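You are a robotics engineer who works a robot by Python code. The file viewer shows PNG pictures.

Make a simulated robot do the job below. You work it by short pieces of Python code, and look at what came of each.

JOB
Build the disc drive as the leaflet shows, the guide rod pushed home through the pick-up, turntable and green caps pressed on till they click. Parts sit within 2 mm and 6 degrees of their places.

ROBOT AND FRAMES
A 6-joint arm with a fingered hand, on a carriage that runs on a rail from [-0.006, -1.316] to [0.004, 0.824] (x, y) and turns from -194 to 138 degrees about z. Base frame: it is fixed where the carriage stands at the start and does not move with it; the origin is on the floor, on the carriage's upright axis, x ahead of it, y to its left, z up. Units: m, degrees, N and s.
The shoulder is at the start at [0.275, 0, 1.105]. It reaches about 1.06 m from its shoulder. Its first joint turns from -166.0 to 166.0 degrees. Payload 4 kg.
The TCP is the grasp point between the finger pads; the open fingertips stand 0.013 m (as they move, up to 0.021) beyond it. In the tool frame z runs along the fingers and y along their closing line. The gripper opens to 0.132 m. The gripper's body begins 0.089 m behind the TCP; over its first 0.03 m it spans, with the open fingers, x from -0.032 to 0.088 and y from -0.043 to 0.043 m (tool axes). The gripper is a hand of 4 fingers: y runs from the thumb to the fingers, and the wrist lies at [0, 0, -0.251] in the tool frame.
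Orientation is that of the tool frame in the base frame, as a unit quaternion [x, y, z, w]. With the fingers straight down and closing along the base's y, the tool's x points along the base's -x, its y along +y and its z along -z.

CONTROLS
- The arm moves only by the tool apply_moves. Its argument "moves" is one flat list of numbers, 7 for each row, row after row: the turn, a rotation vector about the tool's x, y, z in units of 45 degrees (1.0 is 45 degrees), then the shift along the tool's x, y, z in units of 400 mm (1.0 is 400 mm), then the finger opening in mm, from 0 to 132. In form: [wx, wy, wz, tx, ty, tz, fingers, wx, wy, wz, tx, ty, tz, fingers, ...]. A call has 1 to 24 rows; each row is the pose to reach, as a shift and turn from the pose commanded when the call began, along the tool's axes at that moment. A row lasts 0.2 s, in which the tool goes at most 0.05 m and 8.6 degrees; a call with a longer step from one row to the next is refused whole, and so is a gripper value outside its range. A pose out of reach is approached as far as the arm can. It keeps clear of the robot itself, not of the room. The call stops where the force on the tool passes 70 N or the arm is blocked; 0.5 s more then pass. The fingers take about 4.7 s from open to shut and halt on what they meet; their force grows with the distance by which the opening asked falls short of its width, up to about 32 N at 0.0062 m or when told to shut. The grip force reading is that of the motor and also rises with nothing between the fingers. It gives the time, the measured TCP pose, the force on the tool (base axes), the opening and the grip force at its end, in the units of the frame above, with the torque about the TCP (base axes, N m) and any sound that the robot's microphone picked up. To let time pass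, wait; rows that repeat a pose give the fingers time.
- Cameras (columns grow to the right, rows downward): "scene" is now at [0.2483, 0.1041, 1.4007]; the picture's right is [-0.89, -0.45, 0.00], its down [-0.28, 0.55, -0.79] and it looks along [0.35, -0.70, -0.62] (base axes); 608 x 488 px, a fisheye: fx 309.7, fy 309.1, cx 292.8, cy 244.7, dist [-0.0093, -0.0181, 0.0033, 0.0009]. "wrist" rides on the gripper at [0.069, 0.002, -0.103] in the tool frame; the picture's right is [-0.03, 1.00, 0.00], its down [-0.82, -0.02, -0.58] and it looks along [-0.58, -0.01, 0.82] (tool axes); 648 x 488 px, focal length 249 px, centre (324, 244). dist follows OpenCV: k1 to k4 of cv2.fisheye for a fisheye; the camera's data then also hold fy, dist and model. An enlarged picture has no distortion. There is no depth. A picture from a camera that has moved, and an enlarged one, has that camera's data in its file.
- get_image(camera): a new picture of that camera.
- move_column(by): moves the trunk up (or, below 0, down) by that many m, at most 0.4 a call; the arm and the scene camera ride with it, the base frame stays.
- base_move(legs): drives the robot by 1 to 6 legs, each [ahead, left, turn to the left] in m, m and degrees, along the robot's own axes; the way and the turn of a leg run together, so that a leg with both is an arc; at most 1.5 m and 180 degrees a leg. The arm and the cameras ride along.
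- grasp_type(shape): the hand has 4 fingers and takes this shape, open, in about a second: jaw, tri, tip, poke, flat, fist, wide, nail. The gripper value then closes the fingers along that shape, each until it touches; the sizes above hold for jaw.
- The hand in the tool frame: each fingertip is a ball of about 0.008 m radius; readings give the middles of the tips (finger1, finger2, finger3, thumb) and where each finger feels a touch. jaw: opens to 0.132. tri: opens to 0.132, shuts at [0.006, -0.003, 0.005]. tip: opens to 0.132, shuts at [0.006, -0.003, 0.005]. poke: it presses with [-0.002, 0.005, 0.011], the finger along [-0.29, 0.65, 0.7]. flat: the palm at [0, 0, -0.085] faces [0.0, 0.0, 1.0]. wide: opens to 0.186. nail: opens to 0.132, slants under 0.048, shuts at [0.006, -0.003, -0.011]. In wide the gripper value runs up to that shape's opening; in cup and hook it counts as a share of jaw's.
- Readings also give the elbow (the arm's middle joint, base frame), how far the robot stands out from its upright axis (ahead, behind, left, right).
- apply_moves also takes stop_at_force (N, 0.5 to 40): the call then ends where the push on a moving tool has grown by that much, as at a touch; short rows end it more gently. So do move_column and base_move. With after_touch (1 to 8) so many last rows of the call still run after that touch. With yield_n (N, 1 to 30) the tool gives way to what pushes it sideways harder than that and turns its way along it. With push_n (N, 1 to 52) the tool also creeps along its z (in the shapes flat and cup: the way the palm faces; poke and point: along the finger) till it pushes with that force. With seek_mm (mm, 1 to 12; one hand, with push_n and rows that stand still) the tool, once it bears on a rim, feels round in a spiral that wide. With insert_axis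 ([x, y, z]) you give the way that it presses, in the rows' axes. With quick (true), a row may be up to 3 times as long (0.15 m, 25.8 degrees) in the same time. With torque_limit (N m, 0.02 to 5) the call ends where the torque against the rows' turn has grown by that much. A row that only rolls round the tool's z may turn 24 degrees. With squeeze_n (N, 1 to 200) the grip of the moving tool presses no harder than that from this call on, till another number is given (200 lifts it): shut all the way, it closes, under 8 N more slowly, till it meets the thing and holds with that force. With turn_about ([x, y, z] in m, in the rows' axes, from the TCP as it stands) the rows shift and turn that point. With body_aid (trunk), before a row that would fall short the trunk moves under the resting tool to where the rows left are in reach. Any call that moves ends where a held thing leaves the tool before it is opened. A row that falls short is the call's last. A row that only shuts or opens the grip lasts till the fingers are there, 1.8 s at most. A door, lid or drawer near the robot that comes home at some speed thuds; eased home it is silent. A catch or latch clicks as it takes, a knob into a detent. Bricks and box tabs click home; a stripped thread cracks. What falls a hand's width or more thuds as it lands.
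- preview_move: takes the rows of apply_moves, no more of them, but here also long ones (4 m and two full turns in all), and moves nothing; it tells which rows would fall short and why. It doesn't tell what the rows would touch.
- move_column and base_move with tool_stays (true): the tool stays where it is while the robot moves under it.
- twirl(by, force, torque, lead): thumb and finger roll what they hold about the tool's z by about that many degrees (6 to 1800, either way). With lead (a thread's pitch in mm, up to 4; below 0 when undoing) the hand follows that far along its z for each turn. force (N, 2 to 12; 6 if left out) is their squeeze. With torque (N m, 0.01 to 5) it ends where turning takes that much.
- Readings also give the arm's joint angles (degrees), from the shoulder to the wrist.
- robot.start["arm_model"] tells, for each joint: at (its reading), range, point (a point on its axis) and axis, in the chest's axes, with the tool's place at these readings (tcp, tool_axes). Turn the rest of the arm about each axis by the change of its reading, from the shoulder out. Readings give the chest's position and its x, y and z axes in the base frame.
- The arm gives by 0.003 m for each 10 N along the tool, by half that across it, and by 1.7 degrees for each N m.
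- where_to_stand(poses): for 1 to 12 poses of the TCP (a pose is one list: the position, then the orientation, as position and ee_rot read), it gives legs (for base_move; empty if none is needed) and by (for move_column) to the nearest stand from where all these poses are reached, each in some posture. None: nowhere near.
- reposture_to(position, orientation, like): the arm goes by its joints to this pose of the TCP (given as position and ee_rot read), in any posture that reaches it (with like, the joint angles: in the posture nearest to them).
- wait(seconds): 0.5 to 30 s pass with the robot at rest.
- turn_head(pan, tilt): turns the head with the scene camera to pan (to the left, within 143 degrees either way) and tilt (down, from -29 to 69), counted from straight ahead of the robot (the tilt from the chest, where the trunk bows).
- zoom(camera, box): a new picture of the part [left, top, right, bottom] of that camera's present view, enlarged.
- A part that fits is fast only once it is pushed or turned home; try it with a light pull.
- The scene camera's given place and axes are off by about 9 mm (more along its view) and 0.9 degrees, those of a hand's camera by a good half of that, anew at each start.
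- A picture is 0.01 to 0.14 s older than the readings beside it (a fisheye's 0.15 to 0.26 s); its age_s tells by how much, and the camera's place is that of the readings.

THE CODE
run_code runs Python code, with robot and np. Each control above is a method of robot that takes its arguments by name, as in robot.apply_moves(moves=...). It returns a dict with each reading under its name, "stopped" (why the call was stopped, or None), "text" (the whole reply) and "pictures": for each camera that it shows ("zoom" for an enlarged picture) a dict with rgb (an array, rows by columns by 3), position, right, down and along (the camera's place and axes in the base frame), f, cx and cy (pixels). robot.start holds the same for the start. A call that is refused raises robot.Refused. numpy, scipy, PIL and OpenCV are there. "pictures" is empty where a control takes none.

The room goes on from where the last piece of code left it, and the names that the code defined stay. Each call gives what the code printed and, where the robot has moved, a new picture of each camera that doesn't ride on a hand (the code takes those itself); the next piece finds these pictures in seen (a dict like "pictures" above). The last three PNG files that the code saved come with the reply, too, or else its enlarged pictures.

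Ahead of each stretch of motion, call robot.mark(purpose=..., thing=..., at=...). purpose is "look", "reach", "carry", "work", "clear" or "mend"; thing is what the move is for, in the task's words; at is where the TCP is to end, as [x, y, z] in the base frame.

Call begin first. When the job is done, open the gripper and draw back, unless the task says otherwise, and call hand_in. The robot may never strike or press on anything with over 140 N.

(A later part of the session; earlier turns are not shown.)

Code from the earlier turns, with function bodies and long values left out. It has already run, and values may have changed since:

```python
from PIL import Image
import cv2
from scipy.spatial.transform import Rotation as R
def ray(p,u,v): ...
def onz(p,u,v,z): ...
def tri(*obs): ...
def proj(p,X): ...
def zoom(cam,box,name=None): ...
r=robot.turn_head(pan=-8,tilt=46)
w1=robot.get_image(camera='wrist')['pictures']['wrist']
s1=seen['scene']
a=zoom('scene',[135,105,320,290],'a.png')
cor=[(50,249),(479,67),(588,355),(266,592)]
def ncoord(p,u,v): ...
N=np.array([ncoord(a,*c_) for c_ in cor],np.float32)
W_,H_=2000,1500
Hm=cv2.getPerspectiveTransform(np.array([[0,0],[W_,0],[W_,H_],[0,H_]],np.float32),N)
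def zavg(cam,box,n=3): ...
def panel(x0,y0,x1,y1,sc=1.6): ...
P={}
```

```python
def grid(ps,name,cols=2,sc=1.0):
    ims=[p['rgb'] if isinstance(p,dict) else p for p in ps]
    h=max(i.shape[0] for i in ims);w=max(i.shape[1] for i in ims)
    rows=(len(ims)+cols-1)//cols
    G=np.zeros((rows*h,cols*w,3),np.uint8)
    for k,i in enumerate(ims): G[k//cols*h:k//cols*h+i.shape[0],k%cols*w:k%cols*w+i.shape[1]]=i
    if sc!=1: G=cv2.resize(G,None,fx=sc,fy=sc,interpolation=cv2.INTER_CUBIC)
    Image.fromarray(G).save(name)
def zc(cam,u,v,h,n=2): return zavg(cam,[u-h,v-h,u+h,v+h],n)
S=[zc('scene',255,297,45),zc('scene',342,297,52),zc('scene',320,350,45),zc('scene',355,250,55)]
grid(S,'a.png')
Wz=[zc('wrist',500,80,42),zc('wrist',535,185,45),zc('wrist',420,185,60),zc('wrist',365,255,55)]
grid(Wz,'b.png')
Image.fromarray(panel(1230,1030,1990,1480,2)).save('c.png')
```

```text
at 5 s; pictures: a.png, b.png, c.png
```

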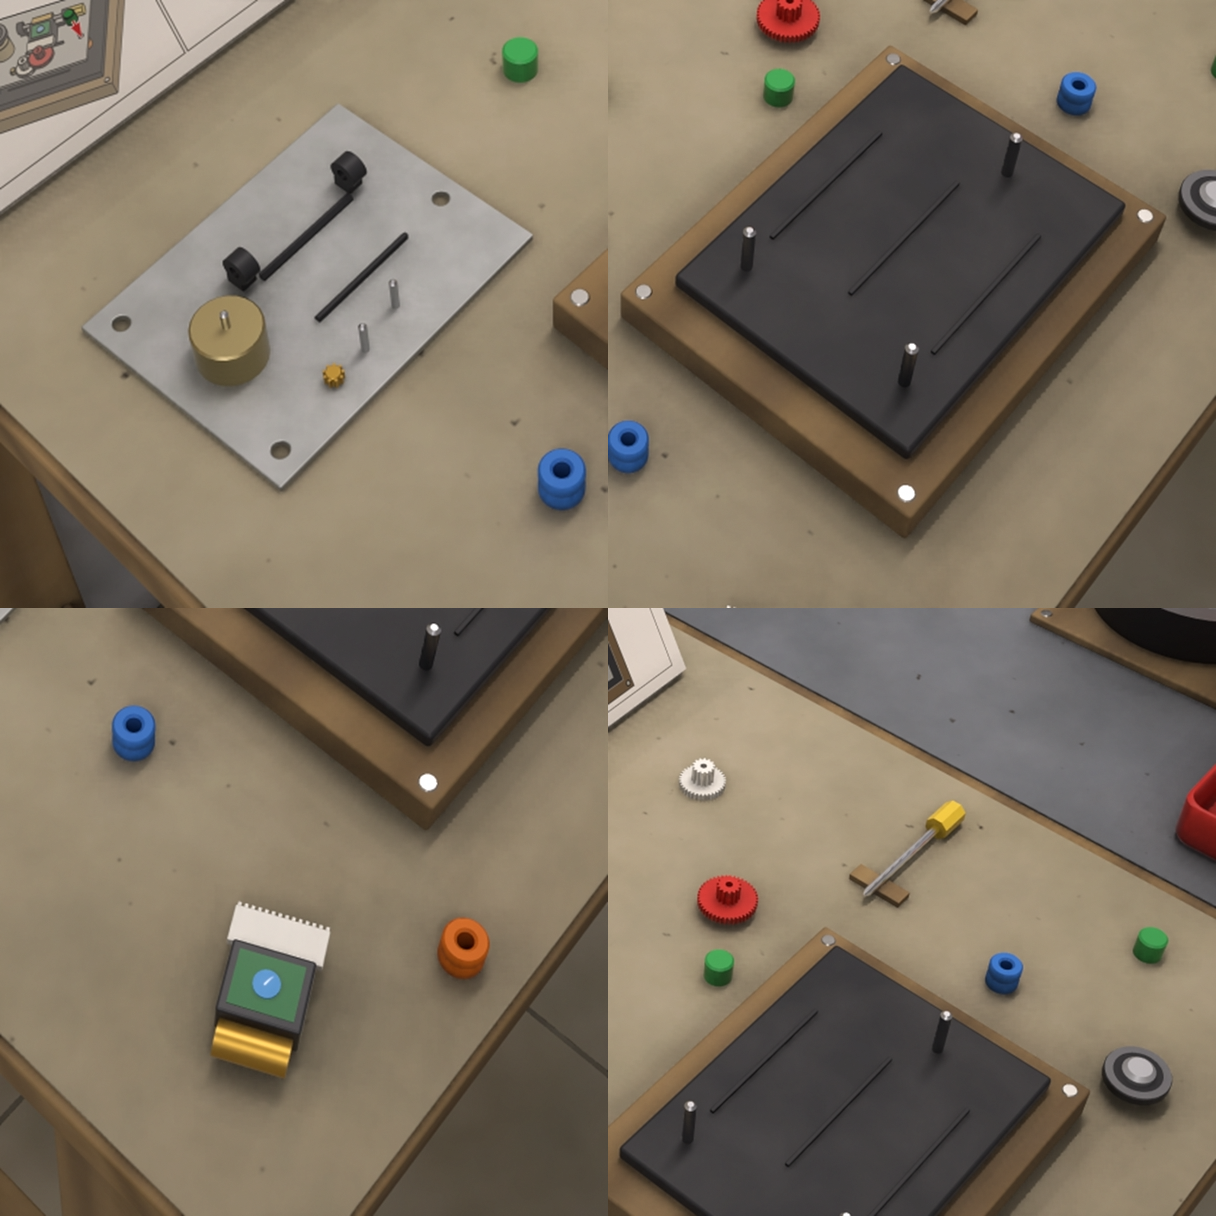

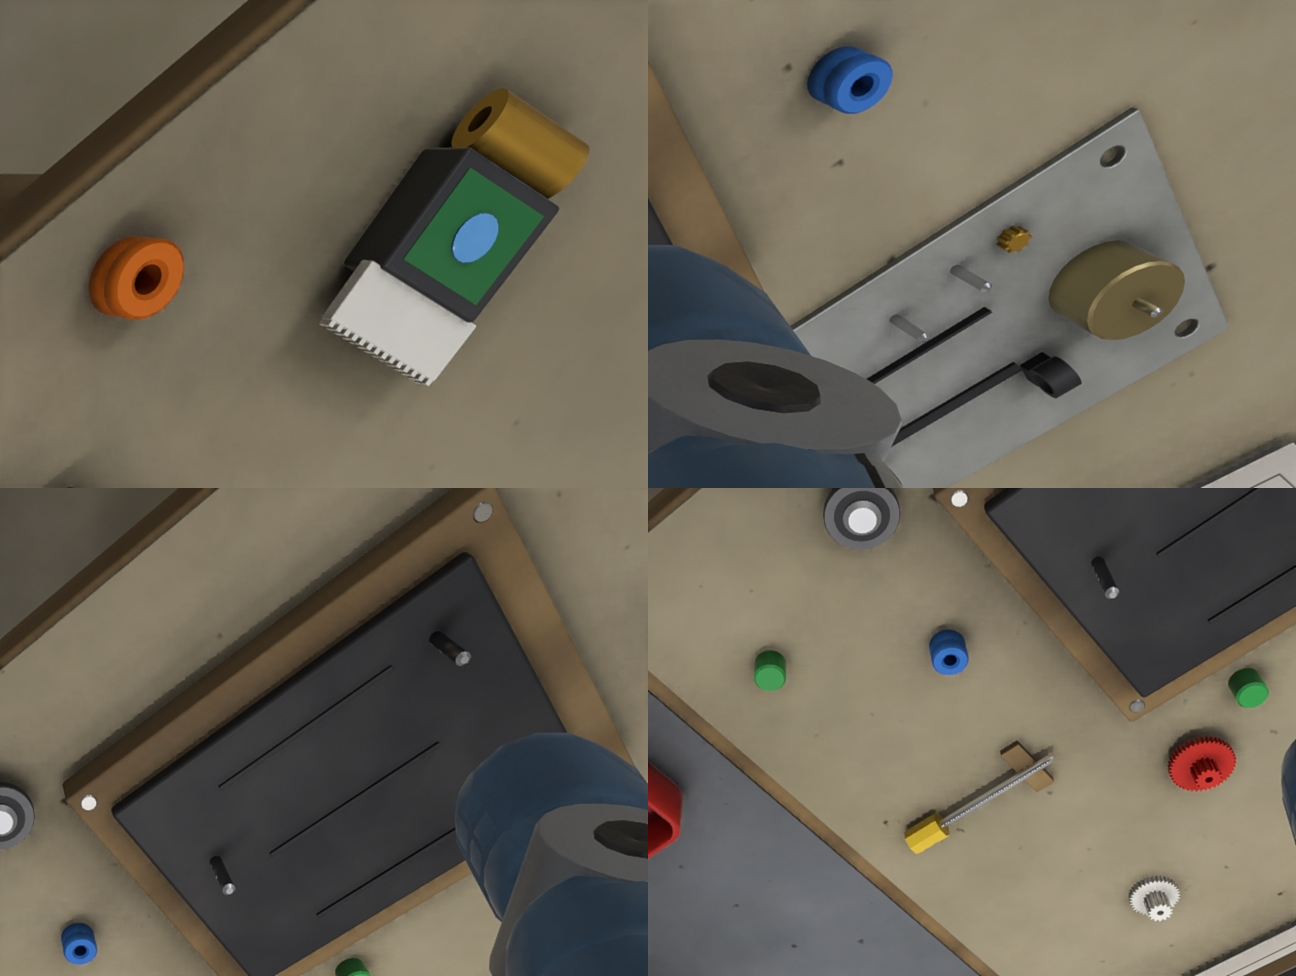

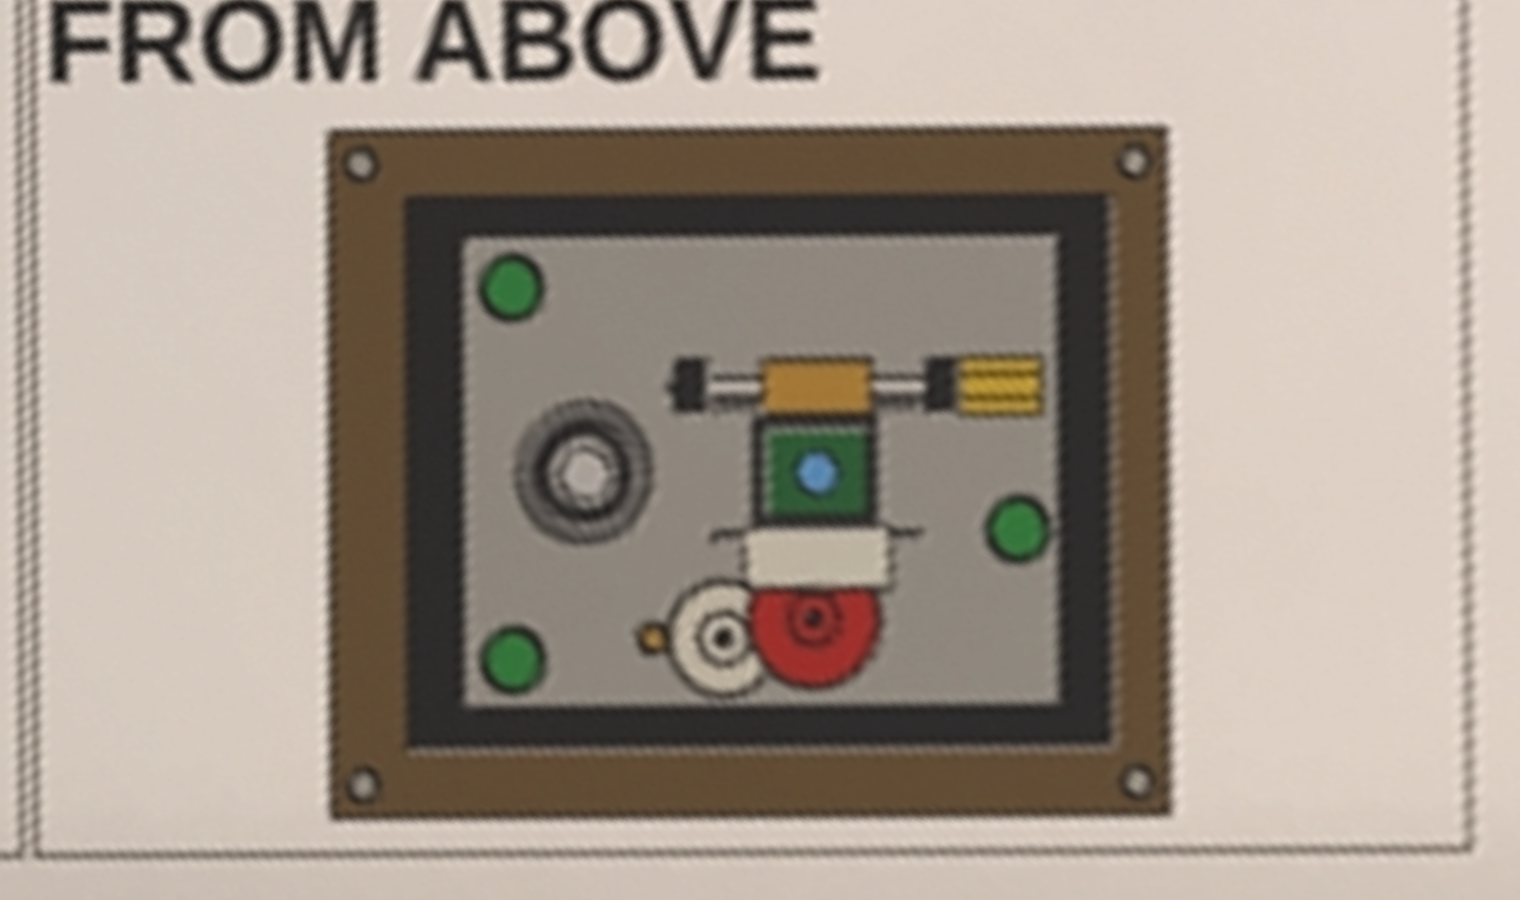

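```python
pairs={
'holeFL':((S[0],280,449),(Wz[1],464,156)),
'holeBL':((S[0],121,323),(Wz[1],538,328)),
'spindle0':((S[0],223,313),(Wz[1],508,312)),
'pinW0':((S[0],362,326),(Wz[1],340,285)),
'pinR0':((S[0],393,282),(Wz[1],276,334)),
'pinion0':((S[0],333,373),(Wz[1],369,240)),
'blue1':((S[0],562,468),(Wz[1],215,84)),
'scrFL':((S[1],298,493),(Wz[2],483,24)),
'scrFR':((S[1],537,215),(Wz[2],89,315)),
'scrBR':((S[1],285,59),(Wz[3],489,218)),
'postFL':((S[1],303,348),(Wz[2],463,170)),
'postR':((S[1],408,138),(Wz[2],229,401)),
'blue2':((S[1],470,85),(Wz[3],302,172)),
'capB':((S[1],171,81),(Wz[3],604,204)),
'orange':((S[2],465,331),(Wz[0],148,278)),
'lens':((S[2],266,375),(Wz[0],475,237)),
'white':((S[3],95,158),(Wz[3],512,425)),
'red':((S[3],121,276),(Wz[3],561,291)),
'capC':((S[3],544,330),(Wz[3],122,189)),
'turn':((S[3],532,460),(Wz[3],213,32)),
'rodtip':((S[3],257,289),(Wz[3],406,270)),
}
P0={}
for k,v in pairs.items():
    x,e=tri(*v);P0[k]=x;print(k,x,e)
print('postBL',onz(S[1],141,232,P0['postFL'][2]))
print('scrBL',onz(S[1],35,292,P0['scrFL'][2]))
print('capA',onz(S[0],520,52,P0['capB'][2]))
for uv in [(338,104),(532,236),(281,487),(83,326),(441,198)]: print(onz(S[0],*uv,P0['holeFL'][2]))
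print([ (p['f'],p['along']) for p in S+Wz])
r=robot.get_image(camera='wrist'); print(r.keys()); print(r['text'])
```

```text
holeFL [ 0.6348 -0.438   0.7986] [0.0, 0.0]
holeBL [ 0.7138 -0.4336  0.799 ] [0.0003, 0.0003]
spindle0 [ 0.6755 -0.452   0.8234] [0.0001, 0.0001]
pinW0 [ 0.6419 -0.4843  0.8133] [0.0001, 0.0001]
pinR0 [ 0.6471 -0.5042  0.8129] [0.0003, 0.0003]
pinion0 [ 0.6413 -0.4688  0.8025] [0.0001, 0.0001]
blue1 [ 0.5557 -0.4923  0.8089] [0.0004, 0.0004]
scrFL [ 0.4624 -0.5438  0.8122] [0.0001, 0.0001]
scrFR [ 0.4631 -0.7192  0.8103] [0.0003, 0.0003]
scrBR [ 0.5956 -0.7187  0.8117] [0.0007, 0.0007]
postFL [ 0.4892 -0.5776  0.8437] [0.0001, 0.0001]
postR [ 0.5171 -0.6919  0.843 ] [0.0007, 0.0007]
blue2 [ 0.5257 -0.769   0.8046] [0.0006, 0.0006]
capB [ 0.6295 -0.6775  0.8041] [0.0001, 0.0001]
orange [ 0.4205 -0.5082  0.8075] [0.0009, 0.0009]
lens [ 0.4595 -0.4506  0.8124] [0.0006, 0.0006]
white [ 0.7227 -0.7795  0.808 ] [0.0009, 0.0009]
red [ 0.6541 -0.7153  0.8124] [0.0005, 0.0005]
capC [ 0.4829 -0.8367  0.8004] [0.0005, 0.0005]
turn [ 0.4469 -0.7555  0.8054] [0.0003, 0.0003]
rodtip [ 0.6055 -0.7661  0.7995] [0.0016, 0.0016]
postBL [ 0.5683 -0.5778  0.8437]
scrBL [ 0.5946 -0.544   0.8122]
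capA [ 0.693  -0.6182  0.8041]
[ 0.7304 -0.5542  0.7986]
[ 0.6318 -0.5592  0.7986]
[ 0.6241 -0.4288  0.7986]
[ 0.7227 -0.4237  0.7986]
[ 0.6687 -0.549   0.7986]
[(1955.3, array([ 0.4682, -0.513 , -0.7195])), (1665.7, array([ 0.4682, -0.513 , -0.7195])), (1765.1, array([ 0.4682, -0.513 , -0.7195])), (1597.3, array([ 0.4682, -0.513 , -0.7195])), (1446.7, array([ 0.436 , -0.3801, -0.8157])), (1350.3, array([ 0.436 , -0.3801, -0.8157])), (1012.7, array([ 0.436 , -0.3801, -0.8157])), (1104.8, array([ 0.436 , -0.3801, -0.8157]))]
dict_keys(['stopped', 'text', 'taken', 'pictures'])
taken
at 5 s; pictures: none, as the robot has not moved
```

```python
R0=R.from_quat([0,1,0,0])
def Ry(psi): return R.from_euler('z',psi,degrees=True)*R0
def pose(xyz,psi): return [float(v) for v in xyz]+[float(v) for v in Ry(psi).as_quat()]
L=[pose([0.4205,-0.508,0.805],-90),pose([0.4205,-0.508,0.87],-90),pose([0.4595,-0.45,0.805],-150),pose([0.4595,-0.45,0.87],-150),pose([0.7227,-0.7795,0.805],-90),pose([0.7227,-0.7795,0.88],-90),pose([0.483,-0.837,0.805],-90),pose([0.675,-0.49,0.81],-90),pose([0.55,-0.76,0.85],-90)]
print(robot.where_to_stand(poses=L)['text'])
for l in L: print(l[:3],robot.where_to_stand(poses=[l])['text'].replace('\n',' '))
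cp=np.array([0.3259,-0.6901,1.1034]); cR=R.from_quat([0.338,0.941,-0.0005,-0.0005])
def row(p,Rt,g,p0=None,R0_=None):
    p0=cp if p0 is None else p0; R0_=cR if R0_ is None else R0_
    w=(R0_.inv()*Rt).as_rotvec(degrees=True)/45; t=R0_.inv().apply(np.array(p)-p0)/0.4
    return [float(v) for v in (*w,*t,g)]
for l in L[:5]:
    print(robot.preview_move(moves=row(l[:3],R.from_quat(l[3:]),50))['text'])
```

```text
legs: [[0.0672, -0.0823, 0.0]]
by: -0.3
[0.4205, -0.508, 0.805] legs: [] by: 0.1
[0.4205, -0.508, 0.87] legs: [] by: 0.1
[0.4595, -0.45, 0.805] legs: [] by: 0.1
[0.4595, -0.45, 0.87] legs: [] by: 0.1
[0.7227, -0.7795, 0.805] legs: [[0.0139, -0.0171, 0.0]] by: 0.0
[0.7227, -0.7795, 0.88] legs: [[0.0139, -0.0171, 0.0]] by: 0.0
[0.483, -0.837, 0.805] legs: [] by: 0.0
[0.675, -0.49, 0.81] legs: [] by: 0.0
[0.55, -0.76, 0.85] legs: [] by: 0.0
would fall short: row 1 (row 1: joint 3 at its end (1 is at the shoulder); short by 0.208 m and 29.0 degrees; the last pose is in reach with the trunk moved by 0.1 m; with body_aid the robot looks for a place from which the rows are in reach)
fingertips at the last pose, as now bent (base frame): [[0.496, -0.49, 0.801], [0.496, -0.526, 0.801], [0.348, -0.526, 0.8], [0.348, -0.49, 0.8]]
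would fall short: row 1 (row 1: joint 3 at its end (1 is at the shoulder); short by 0.16 m and 26.0 degrees; the last pose is in reach with the trunk moved by 0.1 m; with body_aid the robot looks for a place from which the rows are in reach)
fingertips at the last pose, as now bent (base frame): [[0.495, -0.49, 0.866], [0.495, -0.526, 0.866], [0.347, -0.526, 0.865], [0.347, -0.49, 0.865]]
would fall short: row 1 (row 1: joint 3 at its end (1 is at the shoulder); short by 0.248 m and 67.0 degrees; the last pose is in reach with the trunk moved by 0.1 m; with body_aid the robot looks for a place from which the rows are in reach)
fingertips at the last pose, as now bent (base frame): [[0.513, -0.505, 0.801], [0.482, -0.523, 0.801], [0.408, -0.395, 0.801], [0.439, -0.377, 0.801]]
would fall short: row 1 (row 1: joint 3 at its end (1 is at the shoulder); short by 0.199 m and 60.0 degrees; the last pose is in reach with the trunk moved by 0.1 m; with body_aid the robot looks for a place from which the rows are in reach)
fingertips at the last pose, as now bent (base frame): [[0.513, -0.505, 0.866], [0.482, -0.523, 0.866], [0.408, -0.395, 0.866], [0.439, -0.377, 0.866]]
every row is in reach
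fingertips at the last pose, as now bent (base frame): [[0.798, -0.762, 0.801], [0.798, -0.798, 0.801], [0.65, -0.798, 0.801], [0.65, -0.762, 0.801]]
at 5 s; pictures: scene
```

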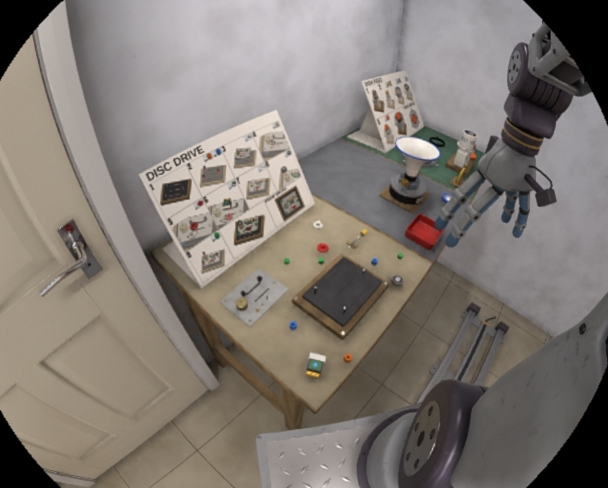

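```python
s1=seen['scene']
a=zc('scene',320,420,66,1); Image.fromarray(a['rgb']).save('a.png')
hd=np.radians(-39.5); ax=np.array([np.cos(hd),np.sin(hd),0]); ay=np.array([-np.sin(hd),np.cos(hd),0]); sh=np.array([0.2118,-0.3785,0])
def rb(X): return np.array([(X-sh)@ax,(X-sh)@ay])
print('table corner',onz(s1,315,412,0.793),rb(onz(s1,315,412,0.793)))
for z in (0.9,0.94):
    print(z,[rb(onz(s1,*uv,z)) for uv in [(257,434),(315,427),(400,410)]])
ST={}
def upd(r):
    ST['p']=np.array(r['position'],float); ST['R']=R.from_quat(r['ee_rot']); ST['r']=r; return r
def psi_of(Rt):
    x=-Rt.apply([1,0,0]); a=np.degrees(np.arctan2(x[1],x[0])); return a-360 if a>45 else a
def short(r):
    keep=('time_s','position','ee_rot','force','wrist_torque','opening','gripper_force','fingertips')
    skip=('elbow','trunk travel','robot x','stands out','chest axes','head pan','shape')
    print(' | '.join(l for l in r['text'].split('\n') if not l.startswith(skip)), '| stopped:',r['stopped'])
def path_rows(pts,Rt,g,vmax=0.035,wmax=7.5,rad=0.03,nmin=2,turn=(0,1),gfrom=0,g0=None):
    p0,Rs=ST['p'],ST['R']
    Q=[p0]+[np.array(q,float) for q in pts]
    C=[Q[0]]
    for i in range(1,len(Q)-1):
        u=Q[i-1]-Q[i];v=Q[i+1]-Q[i];lu=np.linalg.norm(u);lv=np.linalg.norm(v)
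        A=Q[i]+u/lu*min(rad,lu*0.5);B=Q[i]+v/lv*min(rad,lv*0.5)
        for t in np.linspace(0,1,15): C.append((1-t)**2*A+2*t*(1-t)*Q[i]+t*t*B)
    C.append(Q[-1]);C=np.array(C)
    s=np.r_[0,np.cumsum(np.linalg.norm(np.diff(C,axis=0),axis=1))];Lp=max(s[-1],1e-9)
    rv=(Rs.inv()*Rt).as_rotvec(degrees=True)
    for n in range(nmin,25):
        t=np.arange(0,n+1)/n; e=0.25*t+0.75*(0.5-0.5*np.cos(np.pi*t))
        f=np.clip((t-turn[0])/(turn[1]-turn[0]),0,1); f=0.6*f+0.4*(0.5-0.5*np.cos(np.pi*f))
        if np.diff(e).max()*Lp<=vmax and np.diff(f).max()*np.linalg.norm(rv)<=wmax: break
    rows=[]
    for k in range(1,n+1):
        p=np.array([np.interp(e[k]*Lp,s,C[:,j]) for j in range(3)])
        rows+=row(p,Rs*R.from_rotvec(rv*f[k],degrees=True),g if (g0 is None or t[k]>=gfrom) else g0,p0,Rs)
    return rows
def go(pts,psi,g,quiet=False,opts={},**kw):
    Rt=Ry(psi) if np.isscalar(psi) else psi
    r=upd(robot.apply_moves(moves=path_rows(pts,Rt,g,**kw),**opts))
    if not quiet: short(r)
    return r
def mark(purpose,thing,at): robot.mark(purpose=purpose,thing=thing,at=[round(float(v),4) for v in at])
ST['p']=cp;ST['R']=cR
rows=path_rows([[0.55,-0.485,1.10]],Ry(-45),40,nmin=12)
print(len(rows)//7, robot.preview_move(moves=rows)['text'])
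```

```text
table corner [ 0.3987 -0.3801  0.793 ] [0.1452 0.1176]
0.9 [array([0.0975, 0.2213]), array([0.0974, 0.1327]), array([ 0.0951, -0.0061])]
0.94 [array([0.0909, 0.2177]), array([0.0909, 0.1364]), array([0.0887, 0.009 ])]
13 every row is in reach
fingertips at the last pose, as now bent (base frame): [[0.59, -0.421, 1.096], [0.615, -0.446, 1.096], [0.511, -0.551, 1.096], [0.485, -0.525, 1.096]]
at 5 s; pictures: scene, a.png
```

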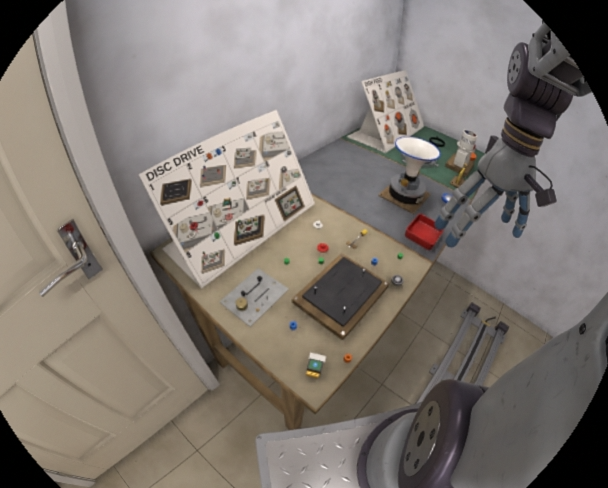

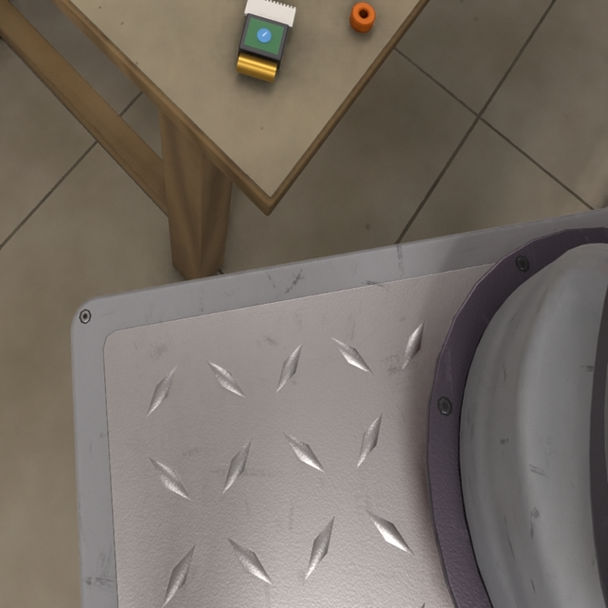

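```python
for z in (0.853,0.70,0.60):
    for d in (0.76,0.78,0.79,0.80,0.81,0.82,0.83,0.84,0.86,0.88):
        X=sh+ax*d;X[2]=z
        t=robot.preview_move(moves=row(X,Ry(-40),50))['text'].split('\n')[0]
        print(z,d,t[:170])
```

```text
0.853 0.76 every row is in reach
0.853 0.78 every row is in reach
0.853 0.79 every row is in reach
0.853 0.8 every row is in reach
0.853 0.81 would fall short: row 1 (row 1: the arm is stretched; short by 0.009 m and 0.0 degrees; the last pose is in reach with the trunk moved by -0.05 m; with body_aid the robot
0.853 0.82 would fall short: row 1 (row 1: the arm is stretched; short by 0.021 m and 0.0 degrees; the last pose is in reach with the trunk moved by -0.05 m; with body_aid the robot
0.853 0.83 would fall short: row 1 (row 1: the arm is stretched; short by 0.032 m and 0.0 degrees; the last pose is in reach with the trunk moved by -0.1 m; with body_aid the robot 
0.853 0.84 would fall short: row 1 (row 1: the arm is stretched; short by 0.043 m and 0.0 degrees; no clear posture reaches the last pose from here; it does with the tool turned by 
0.853 0.86 would fall short: row 1 (row 1: the arm is stretched; short by 0.066 m and 0.0 degrees; no clear posture reaches the last pose from here; it does with the tool turned by 
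0.853 0.88 would fall short: row 1 (row 1: the arm is stretched; short by 0.088 m and 0.0 degrees; no clear posture reaches the last pose from here; with body_aid the robot looks fo
0.7 0.76 every row is in reach
0.7 0.78 every row is in reach
0.7 0.79 every row is in reach
0.7 0.8 would fall short: row 1 (row 1: the arm is stretched; short by 0.014 m and 0.0 degrees; the last pose is in reach with the trunk moved by -0.05 m; with body_aid the robot
0.7 0.81 would fall short: row 1 (row 1: the arm is stretched; short by 0.026 m and 0.0 degrees; the last pose is in reach with the trunk moved by -0.05 m; with body_aid the robot
0.7 0.82 would fall short: row 1 (row 1: the arm is stretched; short by 0.037 m and 0.0 degrees; the last pose is in reach with the trunk moved by -0.1 m; with body_aid the robot 
0.7 0.83 would fall short: row 1 (row 1: the arm is stretched; short by 0.048 m and 0.0 degrees; the last pose is in reach with the trunk moved by -0.1 m; with body_aid the robot 
0.7 0.84 would fall short: row 1 (row 1: the arm is stretched; short by 0.059 m and 0.0 degrees; the last pose is in reach with the trunk moved by -0.15 m; with body_aid the robot
0.7 0.86 would fall short: row 1 (row 1: the arm is stretched; short by 0.082 m and 0.0 degrees; no clear posture reaches the last pose from here; with body_aid the robot looks fo
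0.7 0.88 would fall short: row 1 (row 1: the arm is stretched; short by 0.105 m and 0.0 degrees; no clear posture reaches the last pose from here; with body_aid the robot looks fo
0.6 0.76 every row is in reach
0.6 0.78 would fall short: row 1 (row 1: the arm is stretched; short by 0.019 m and 0.0 degrees; the last pose is in reach with the trunk moved by -0.05 m; with body_aid the robot
0.6 0.79 would fall short: row 1 (row 1: the arm is stretched; short by 0.03 m and 0.0 degrees; the last pose is in reach with the trunk moved by -0.05 m; with body_aid the robot 
0.6 0.8 would fall short: row 1 (row 1: the arm is stretched; short by 0.041 m and 0.0 degrees; the last pose is in reach with the trunk moved by -0.1 m; with body_aid the robot 
0.6 0.81 would fall short: row 1 (row 1: the arm is stretched; short by 0.053 m and 0.0 degrees; the last pose is in reach with the trunk moved by -0.1 m; with body_aid the robot 
0.6 0.82 would fall short: row 1 (row 1: the arm is stretched; short by 0.063 m and 0.0 degrees; the last pose is in reach with the trunk moved by -0.1 m; with body_aid the robot 
0.6 0.83 would fall short: row 1 (row 1: the arm is stretched; short by 0.074 m and 0.0 degrees; the last pose is in reach with the trunk moved by -0.15 m; with body_aid the robot
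0.6 0.84 would fall short: row 1 (row 1: the arm is stretched; short by 0.085 m and 0.0 degrees; the last pose is in reach with the trunk moved by -0.2 m; with body_aid the robot 
0.6 0.86 would fall short: row 1 (row 1: the arm is stretched; short by 0.108 m and 0.0 degrees; no clear posture reaches the last pose from here; with body_aid the robot looks fo
0.6 0.88 would fall short: row 1 (row 1: the arm is stretched; short by 0.129 m and 0.0 degrees; no clear posture reaches the last pose from here; with body_aid the robot looks fo
at 5 s; pictures: scene
```

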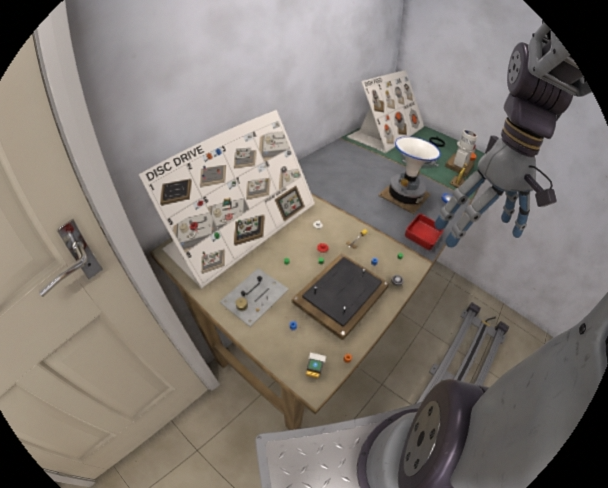

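```python
mark('reach','blue damper',[0.553,-0.49,1.10])
r=upd(robot.base_move(legs=[[-0.0949,0.1162,0]])); short(r)
r=upd(robot.grasp_type(shape='tri')); short(r)
r=go([[0.553,-0.49,1.10]],-50,40,nmin=14)
w2=robot.get_image(camera='wrist')['pictures']['wrist']
Image.fromarray(w2['rgb']).save('w.png')
print(r['pictures'].keys())
```

```text
time_s: 6.5 | position: [0.3276, -0.54, 1.1038] | ee_rot: [0.337, 0.941, 0.0, 0.0] | force: [0.6, -0.4, 0.1] | wrist_torque: [-0.03, 0.01, 0.0] | opening: 0.1319 | gripper_force: 0.1 | fingertips: [[0.018, 0.0737, 0.0049], [-0.0186, 0.0742, 0.0046], [-0.0181, -0.0745, 0.0053], [0.0181, -0.0738, 0.005]] | joint angles: [30.4, -5.5, 0.0, 129.3, 0.0, 56.2, -120.4] | chest position: [0.2122, -0.2258, 1.1054] | stopped: None
time_s: 7.4 | position: [0.3282, -0.5383, 1.103] | ee_rot: [0.337, 0.941, 0.0, 0.0] | force: [0.9, 0.3, -0.2] | wrist_torque: [0.03, 0.01, 0.0] | opening: 0.1319 | gripper_force: 0.0 | fingertips: [[0.018, 0.0737, 0.0049], [-0.0186, 0.0742, 0.0046], [-0.0181, -0.0745, 0.0053], [0.0181, -0.0738, 0.005]] | joint angles: [30.4, -5.5, 0.0, 129.3, 0.0, 56.2, -120.4] | chest position: [0.2136, -0.2261, 1.1051] | stopped: None
time_s: 10.5 | position: [0.5521, -0.4885, 1.1002] | ee_rot: [0.422, 0.907, -0.002, -0.001] | force: [-0.9, 0.7, 0.6] | wrist_torque: [-0.02, 0.02, 0.0] | opening: 0.039 | gripper_force: 0.1 | fingertips: [[0.0179, 0.0288, 0.0049], [-0.0178, 0.0275, 0.0041], [-0.0177, -0.0281, 0.0055], [0.0178, -0.0284, 0.0049]] | joint angles: [-1.8, 7.1, 0.0, 115.5, -0.3, 57.5, -77.6] | joints allow a turn about the tool's z of: [250.0, -90.0] | chest position: [0.2136, -0.2262, 1.1051] | stopped: None
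dict_keys([])
at 10 s; pictures: scene, w.png
```

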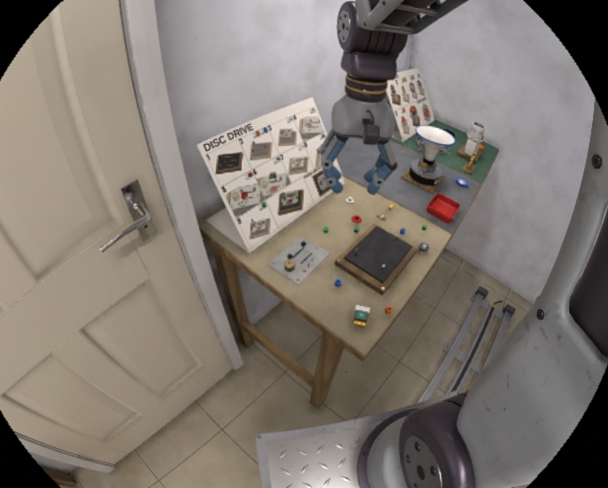

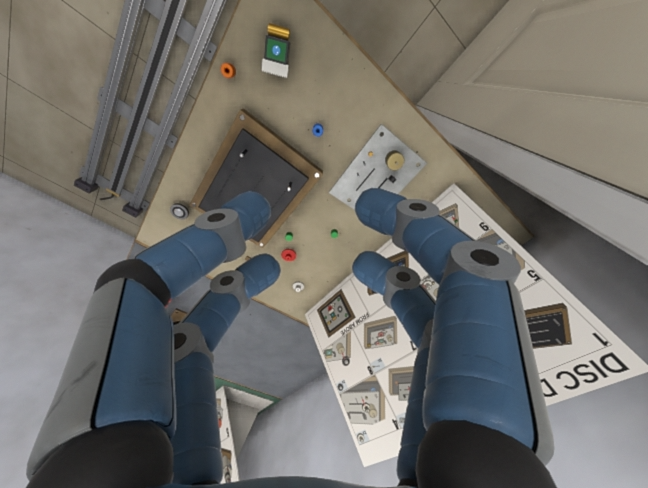

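```python
s2=seen['scene']
FULL={}
def cam(c):
    r=robot.get_image(camera=c); FULL[c]=r['pictures'][c]; return FULL[c]
def look(c,X,h=None,n=2,fresh=False):
    p=cam(c) if fresh or c not in FULL else FULL[c]
    u,v=proj(p,X)
    if c=='wrist':
        h=h or 40.6; hw=h*648/488
        u=np.clip(u,hw,648-hw);v=np.clip(v,h,488-h)
        q=zavg(c,[u-hw,v-h,u+hw,v+h],n)
    else:
        h=h or 45
        q=zavg(c,[u-h,v-h,u+h,v+h],n)
    q['cam']=c;q['tcp']=ST['p'].copy();q['R']=ST['R'];q['tips']=np.array(ST['r']['fingertips']);q['t']=ST['r']['time_s']
    return q
cam('wrist');cam('scene')
V2=[look('wrist',[0.44,-0.48,0.81]),look('wrist',[0.53,-0.55,0.82],h=46),look('wrist',[0.675,-0.48,0.80],h=46),look('wrist',[0.68,-0.69,0.805])]
grid(V2,'a.png')
b=look('scene',ST['p']+[0,0,0.04],h=55); grid([b],'b.png',1,1.5)
print([(p['f'],p['cx'],p['cy']) for p in V2])
```

```text
[(1495.5, 711.7, 1344.2), (1320.9, 521.6, 729.3), (1320.5, -2.7, 626.9), (1496.6, 402.1, 183.3)]
at 10 s; pictures: a.png, b.png
```

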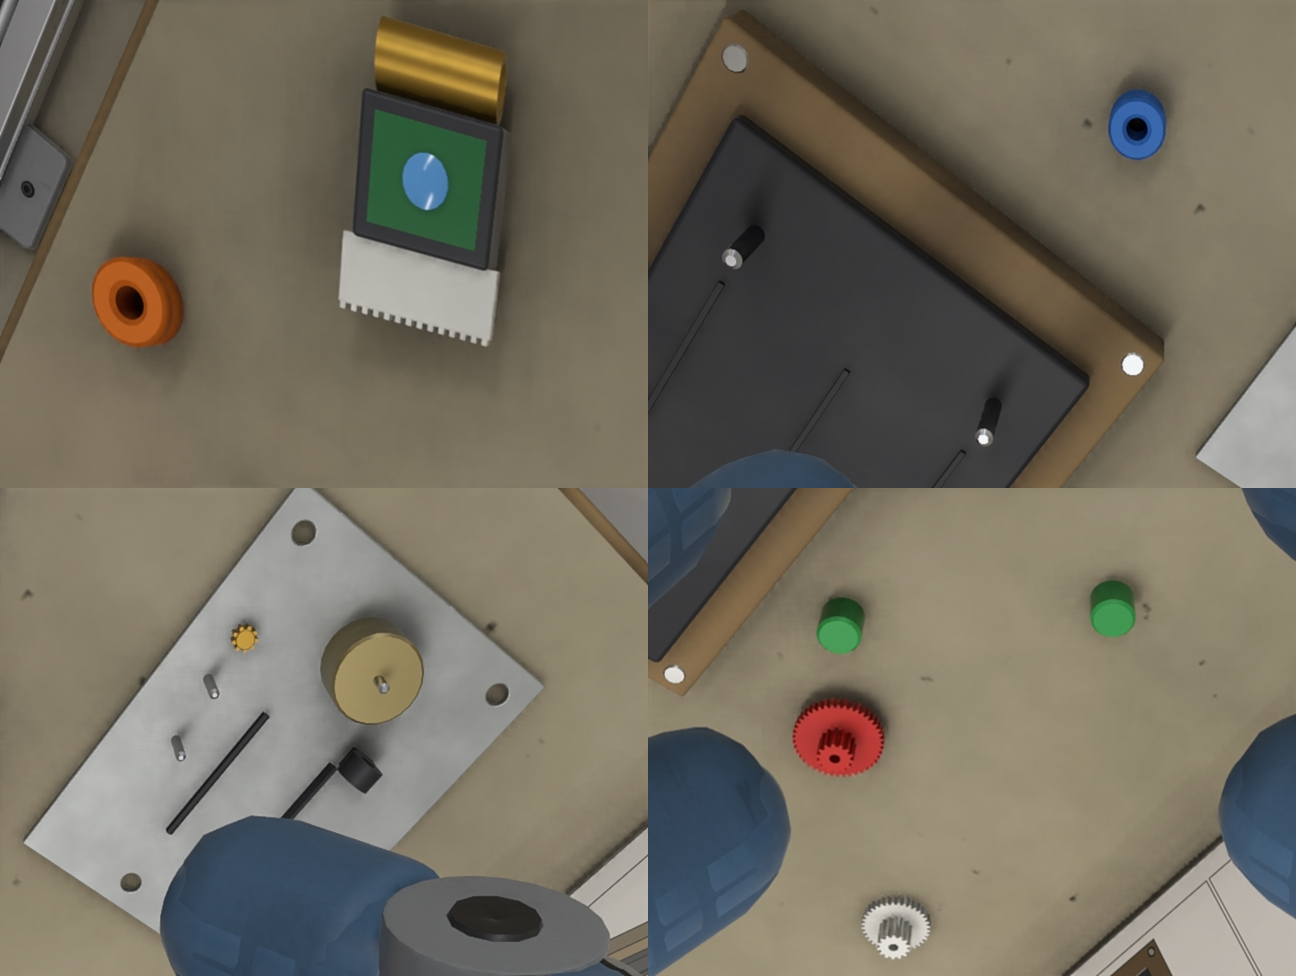

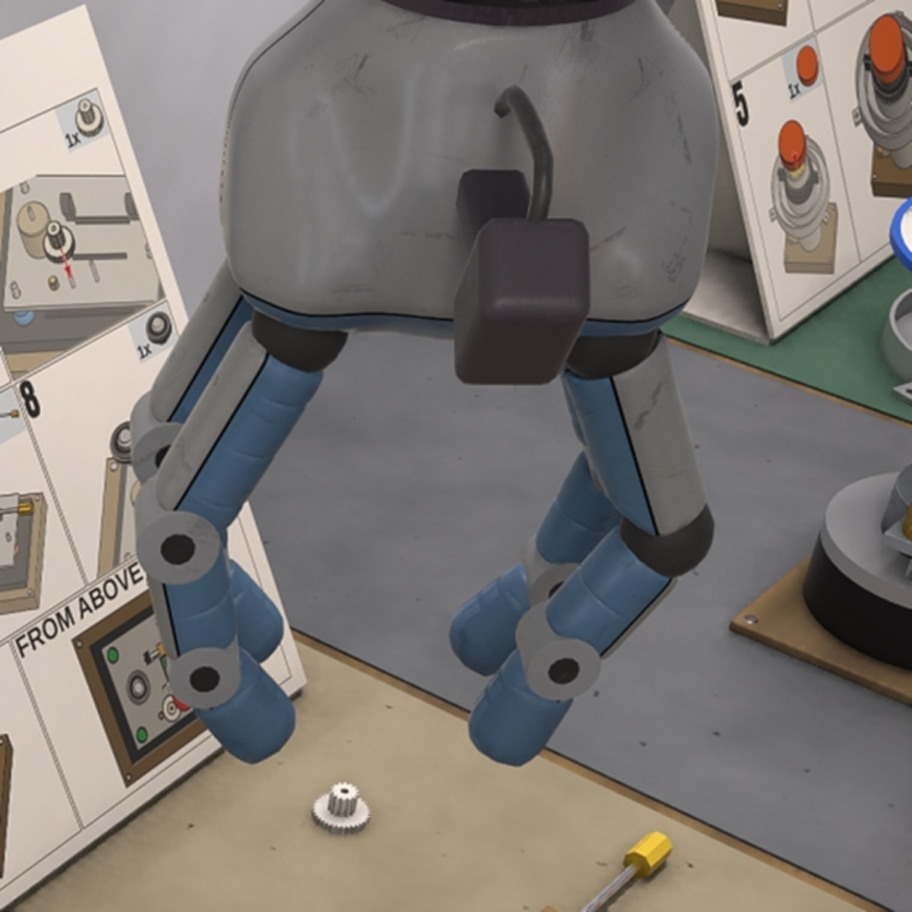

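```python
OBS=[]
def ob(name,p,u,v,stand=1): OBS.append((name,p,float(u),float(v),stand))
for p in S: p['cam']='scene'
for p in Wz: p['cam']='wrist'
for k,v in pairs.items():
    if k=='rodtip': continue
    for p,u_,v_ in v: ob(k,p,u_,v_,0)
ob('postBL',S[1],141,232,0);ob('scrBL',S[1],35,292,0);ob('holeR',S[0],441,198,0);ob('capA',S[0],520,52,0)
for k,i,u_,v_ in [('orange',0,129,301.5),('lens',0,425,181),('scrFL',1,87,58),('scrBL',1,484.5,364),('postFL',1,82.5,260.5),('postBL',1,335,439),('blue1',1,489,129.5),
  ('holeFL',2,303.5,44),('holeBL',2,497,206),('holeR',2,130.5,394),('spindle0',2,385,200),('pinW0',2,214.5,207),('pinR0',2,181,269),('pinion0',2,245.5,152),
  ('capB',3,191.5,145),('capA',3,464,129),('scrBR',3,26,186.5),('red',3,186.5,271),('white',3,245,459.5)]: ob(k,V2[i],u_,v_)
V2b=[look('wrist',P0['turn']),look('wrist',[0.85,-0.8,0.87],h=50)]
mark('reach','blue damper',[0.553,-0.49,0.89])
r=upd(robot.move_column(by=-0.21)); short(r)
cam('wrist');cam('scene')
V3=[look('wrist',P0['blue1']),look('wrist',[0.5946,-0.544,0.8122]),look('wrist',P0['scrFL']),FULL['wrist']]
grid(V3,'a.png'); grid(V2b,'b.png')
```

```text
time_s: 13.5 | position: [0.5521, -0.4911, 0.8917] | ee_rot: [0.422, 0.907, -0.002, 0.0] | force: [0.3, 0.2, -0.1] | wrist_torque: [0.01, 0.02, 0.0] | opening: 0.039 | gripper_force: 0.1 | fingertips: [[0.0179, 0.0288, 0.0049], [-0.0178, 0.0275, 0.0041], [-0.0177, -0.0281, 0.0055], [0.0178, -0.0284, 0.0049]] | joint angles: [-1.7, 1.6, 0.0, 122.2, -0.2, 56.2, -77.7] | chest position: [0.248, -0.2538, 0.8949] | stopped: None
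at 14 s; pictures: scene, a.png, b.png
```

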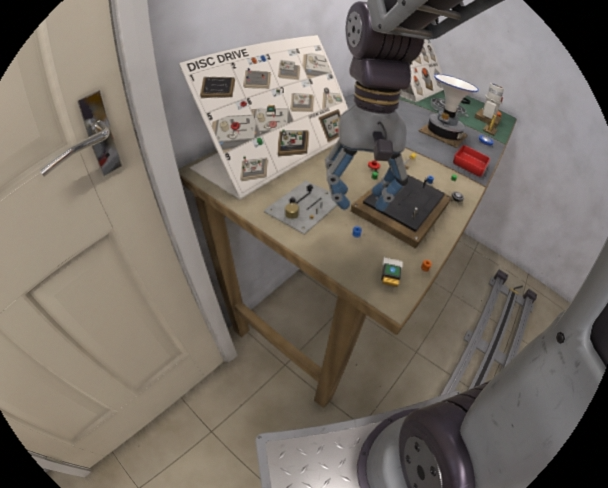

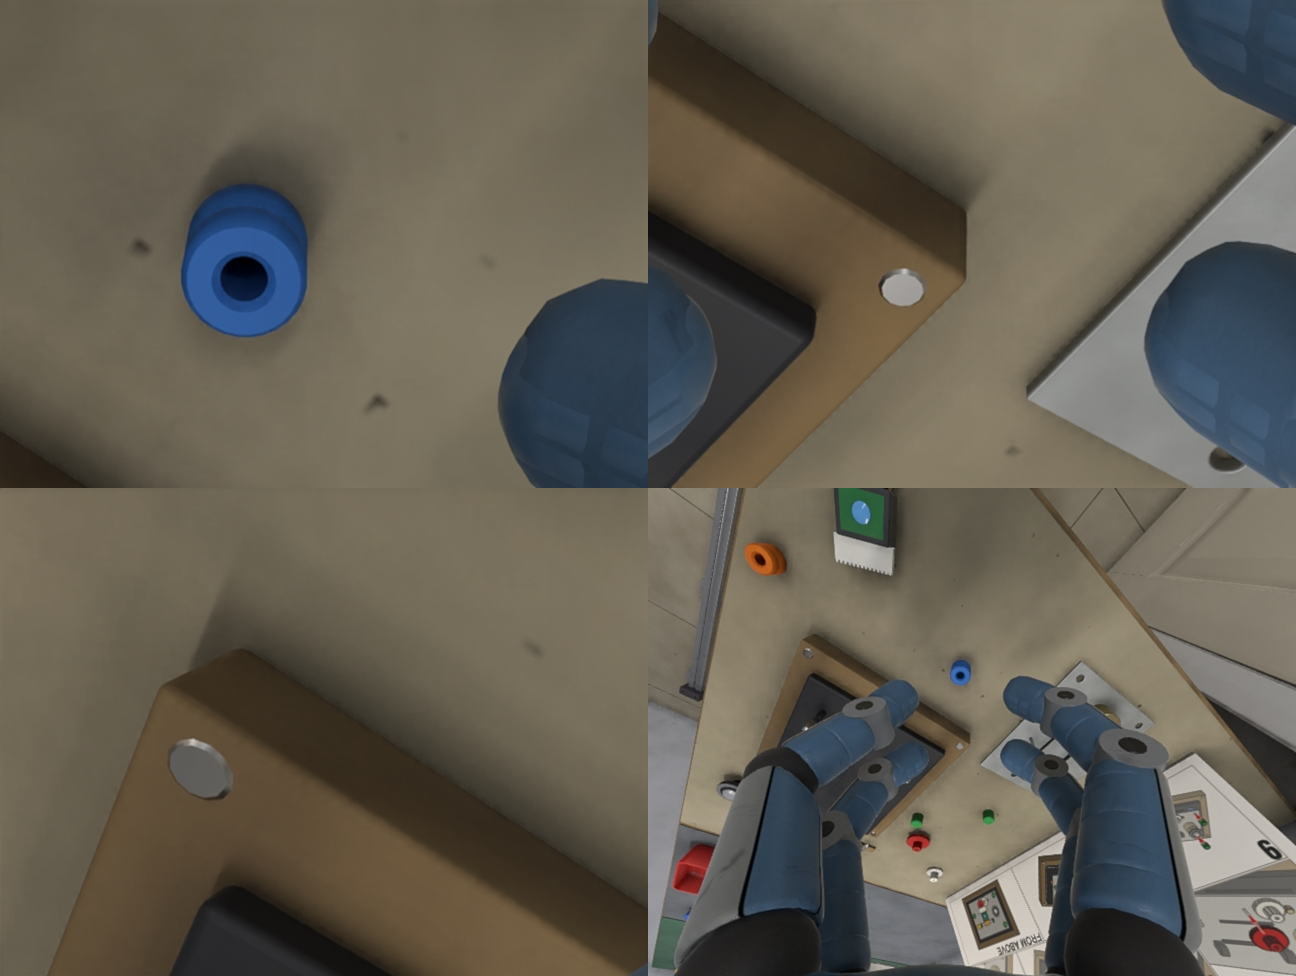

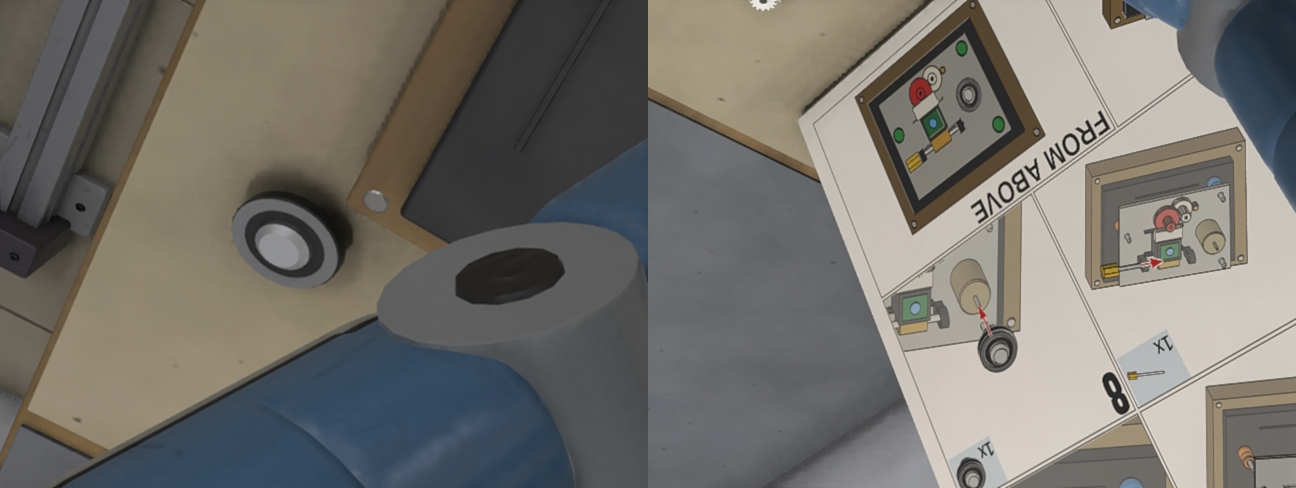

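```python
ob('turn',V2b[0],277,246);ob('scrFR',V2b[0],375,200)
ob('blue1',V3[0],243,281);ob('scrBL',V3[1],254,289);ob('scrFL',V3[2],198,281)
ob('speck1',V3[0],141,246);ob('speck2',V3[0],378,402);ob('speck1',V2[1],439,123);ob('speck2',V2[1],551.5,208.5)
ob('speck1',Wz[1],139,68,0);ob('speck2',Wz[1],190,162,0);ob('speck1',S[2],172,134,0);ob('speck2',S[2],91,73,0)
V3b=[look('wrist',P0['orange']),look('wrist',P0['lens']),look('wrist',[0.675,-0.435,0.80]),look('wrist',[0.68,-0.69,0.805],h=46)]
grid(V3b,'a.png')
S3=[look('scene',[0.675,-0.48,0.80]),look('scene',[0.51,-0.55,0.82]),look('scene',[0.44,-0.48,0.81]),look('scene',[0.5,-0.75,0.81])]
grid(S3,'b.png')
def tool2w(v): return ST['p']+ST['R'].apply(v)
tips=np.array(ST['r']['fingertips'])
F3=[look('wrist',tool2w(t)) for t in tips]
def draw(p,pts,col=(255,0,0),img=None,closed=True):
    img=p['rgb'].copy() if img is None else img
    uv=np.array([proj(p,X) for X in pts])
    cv2.polylines(img,[np.round((uv-0.5)*16).astype(np.int32)],closed,col,1,cv2.LINE_AA,4); return img
def circ(c,r,n=(0,0,1),N=60):
    n=np.array(n,float);n/=np.linalg.norm(n);a=np.cross(n,[1,0,0.01] if abs(n[0])<0.9 else [0,1,0]);a/=np.linalg.norm(a);b=np.cross(n,a)
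    t=np.linspace(0,2*np.pi,N,endpoint=False);return np.array(c)+r*(np.outer(np.cos(t),a)+np.outer(np.sin(t),b))
grid([draw(p,circ(tool2w(t),0.008,tool2w(t)-p['position'])) for p,t in zip(F3,tips)],'c.png')
```

```text
at 14 s; pictures: a.png, b.png, c.png
```

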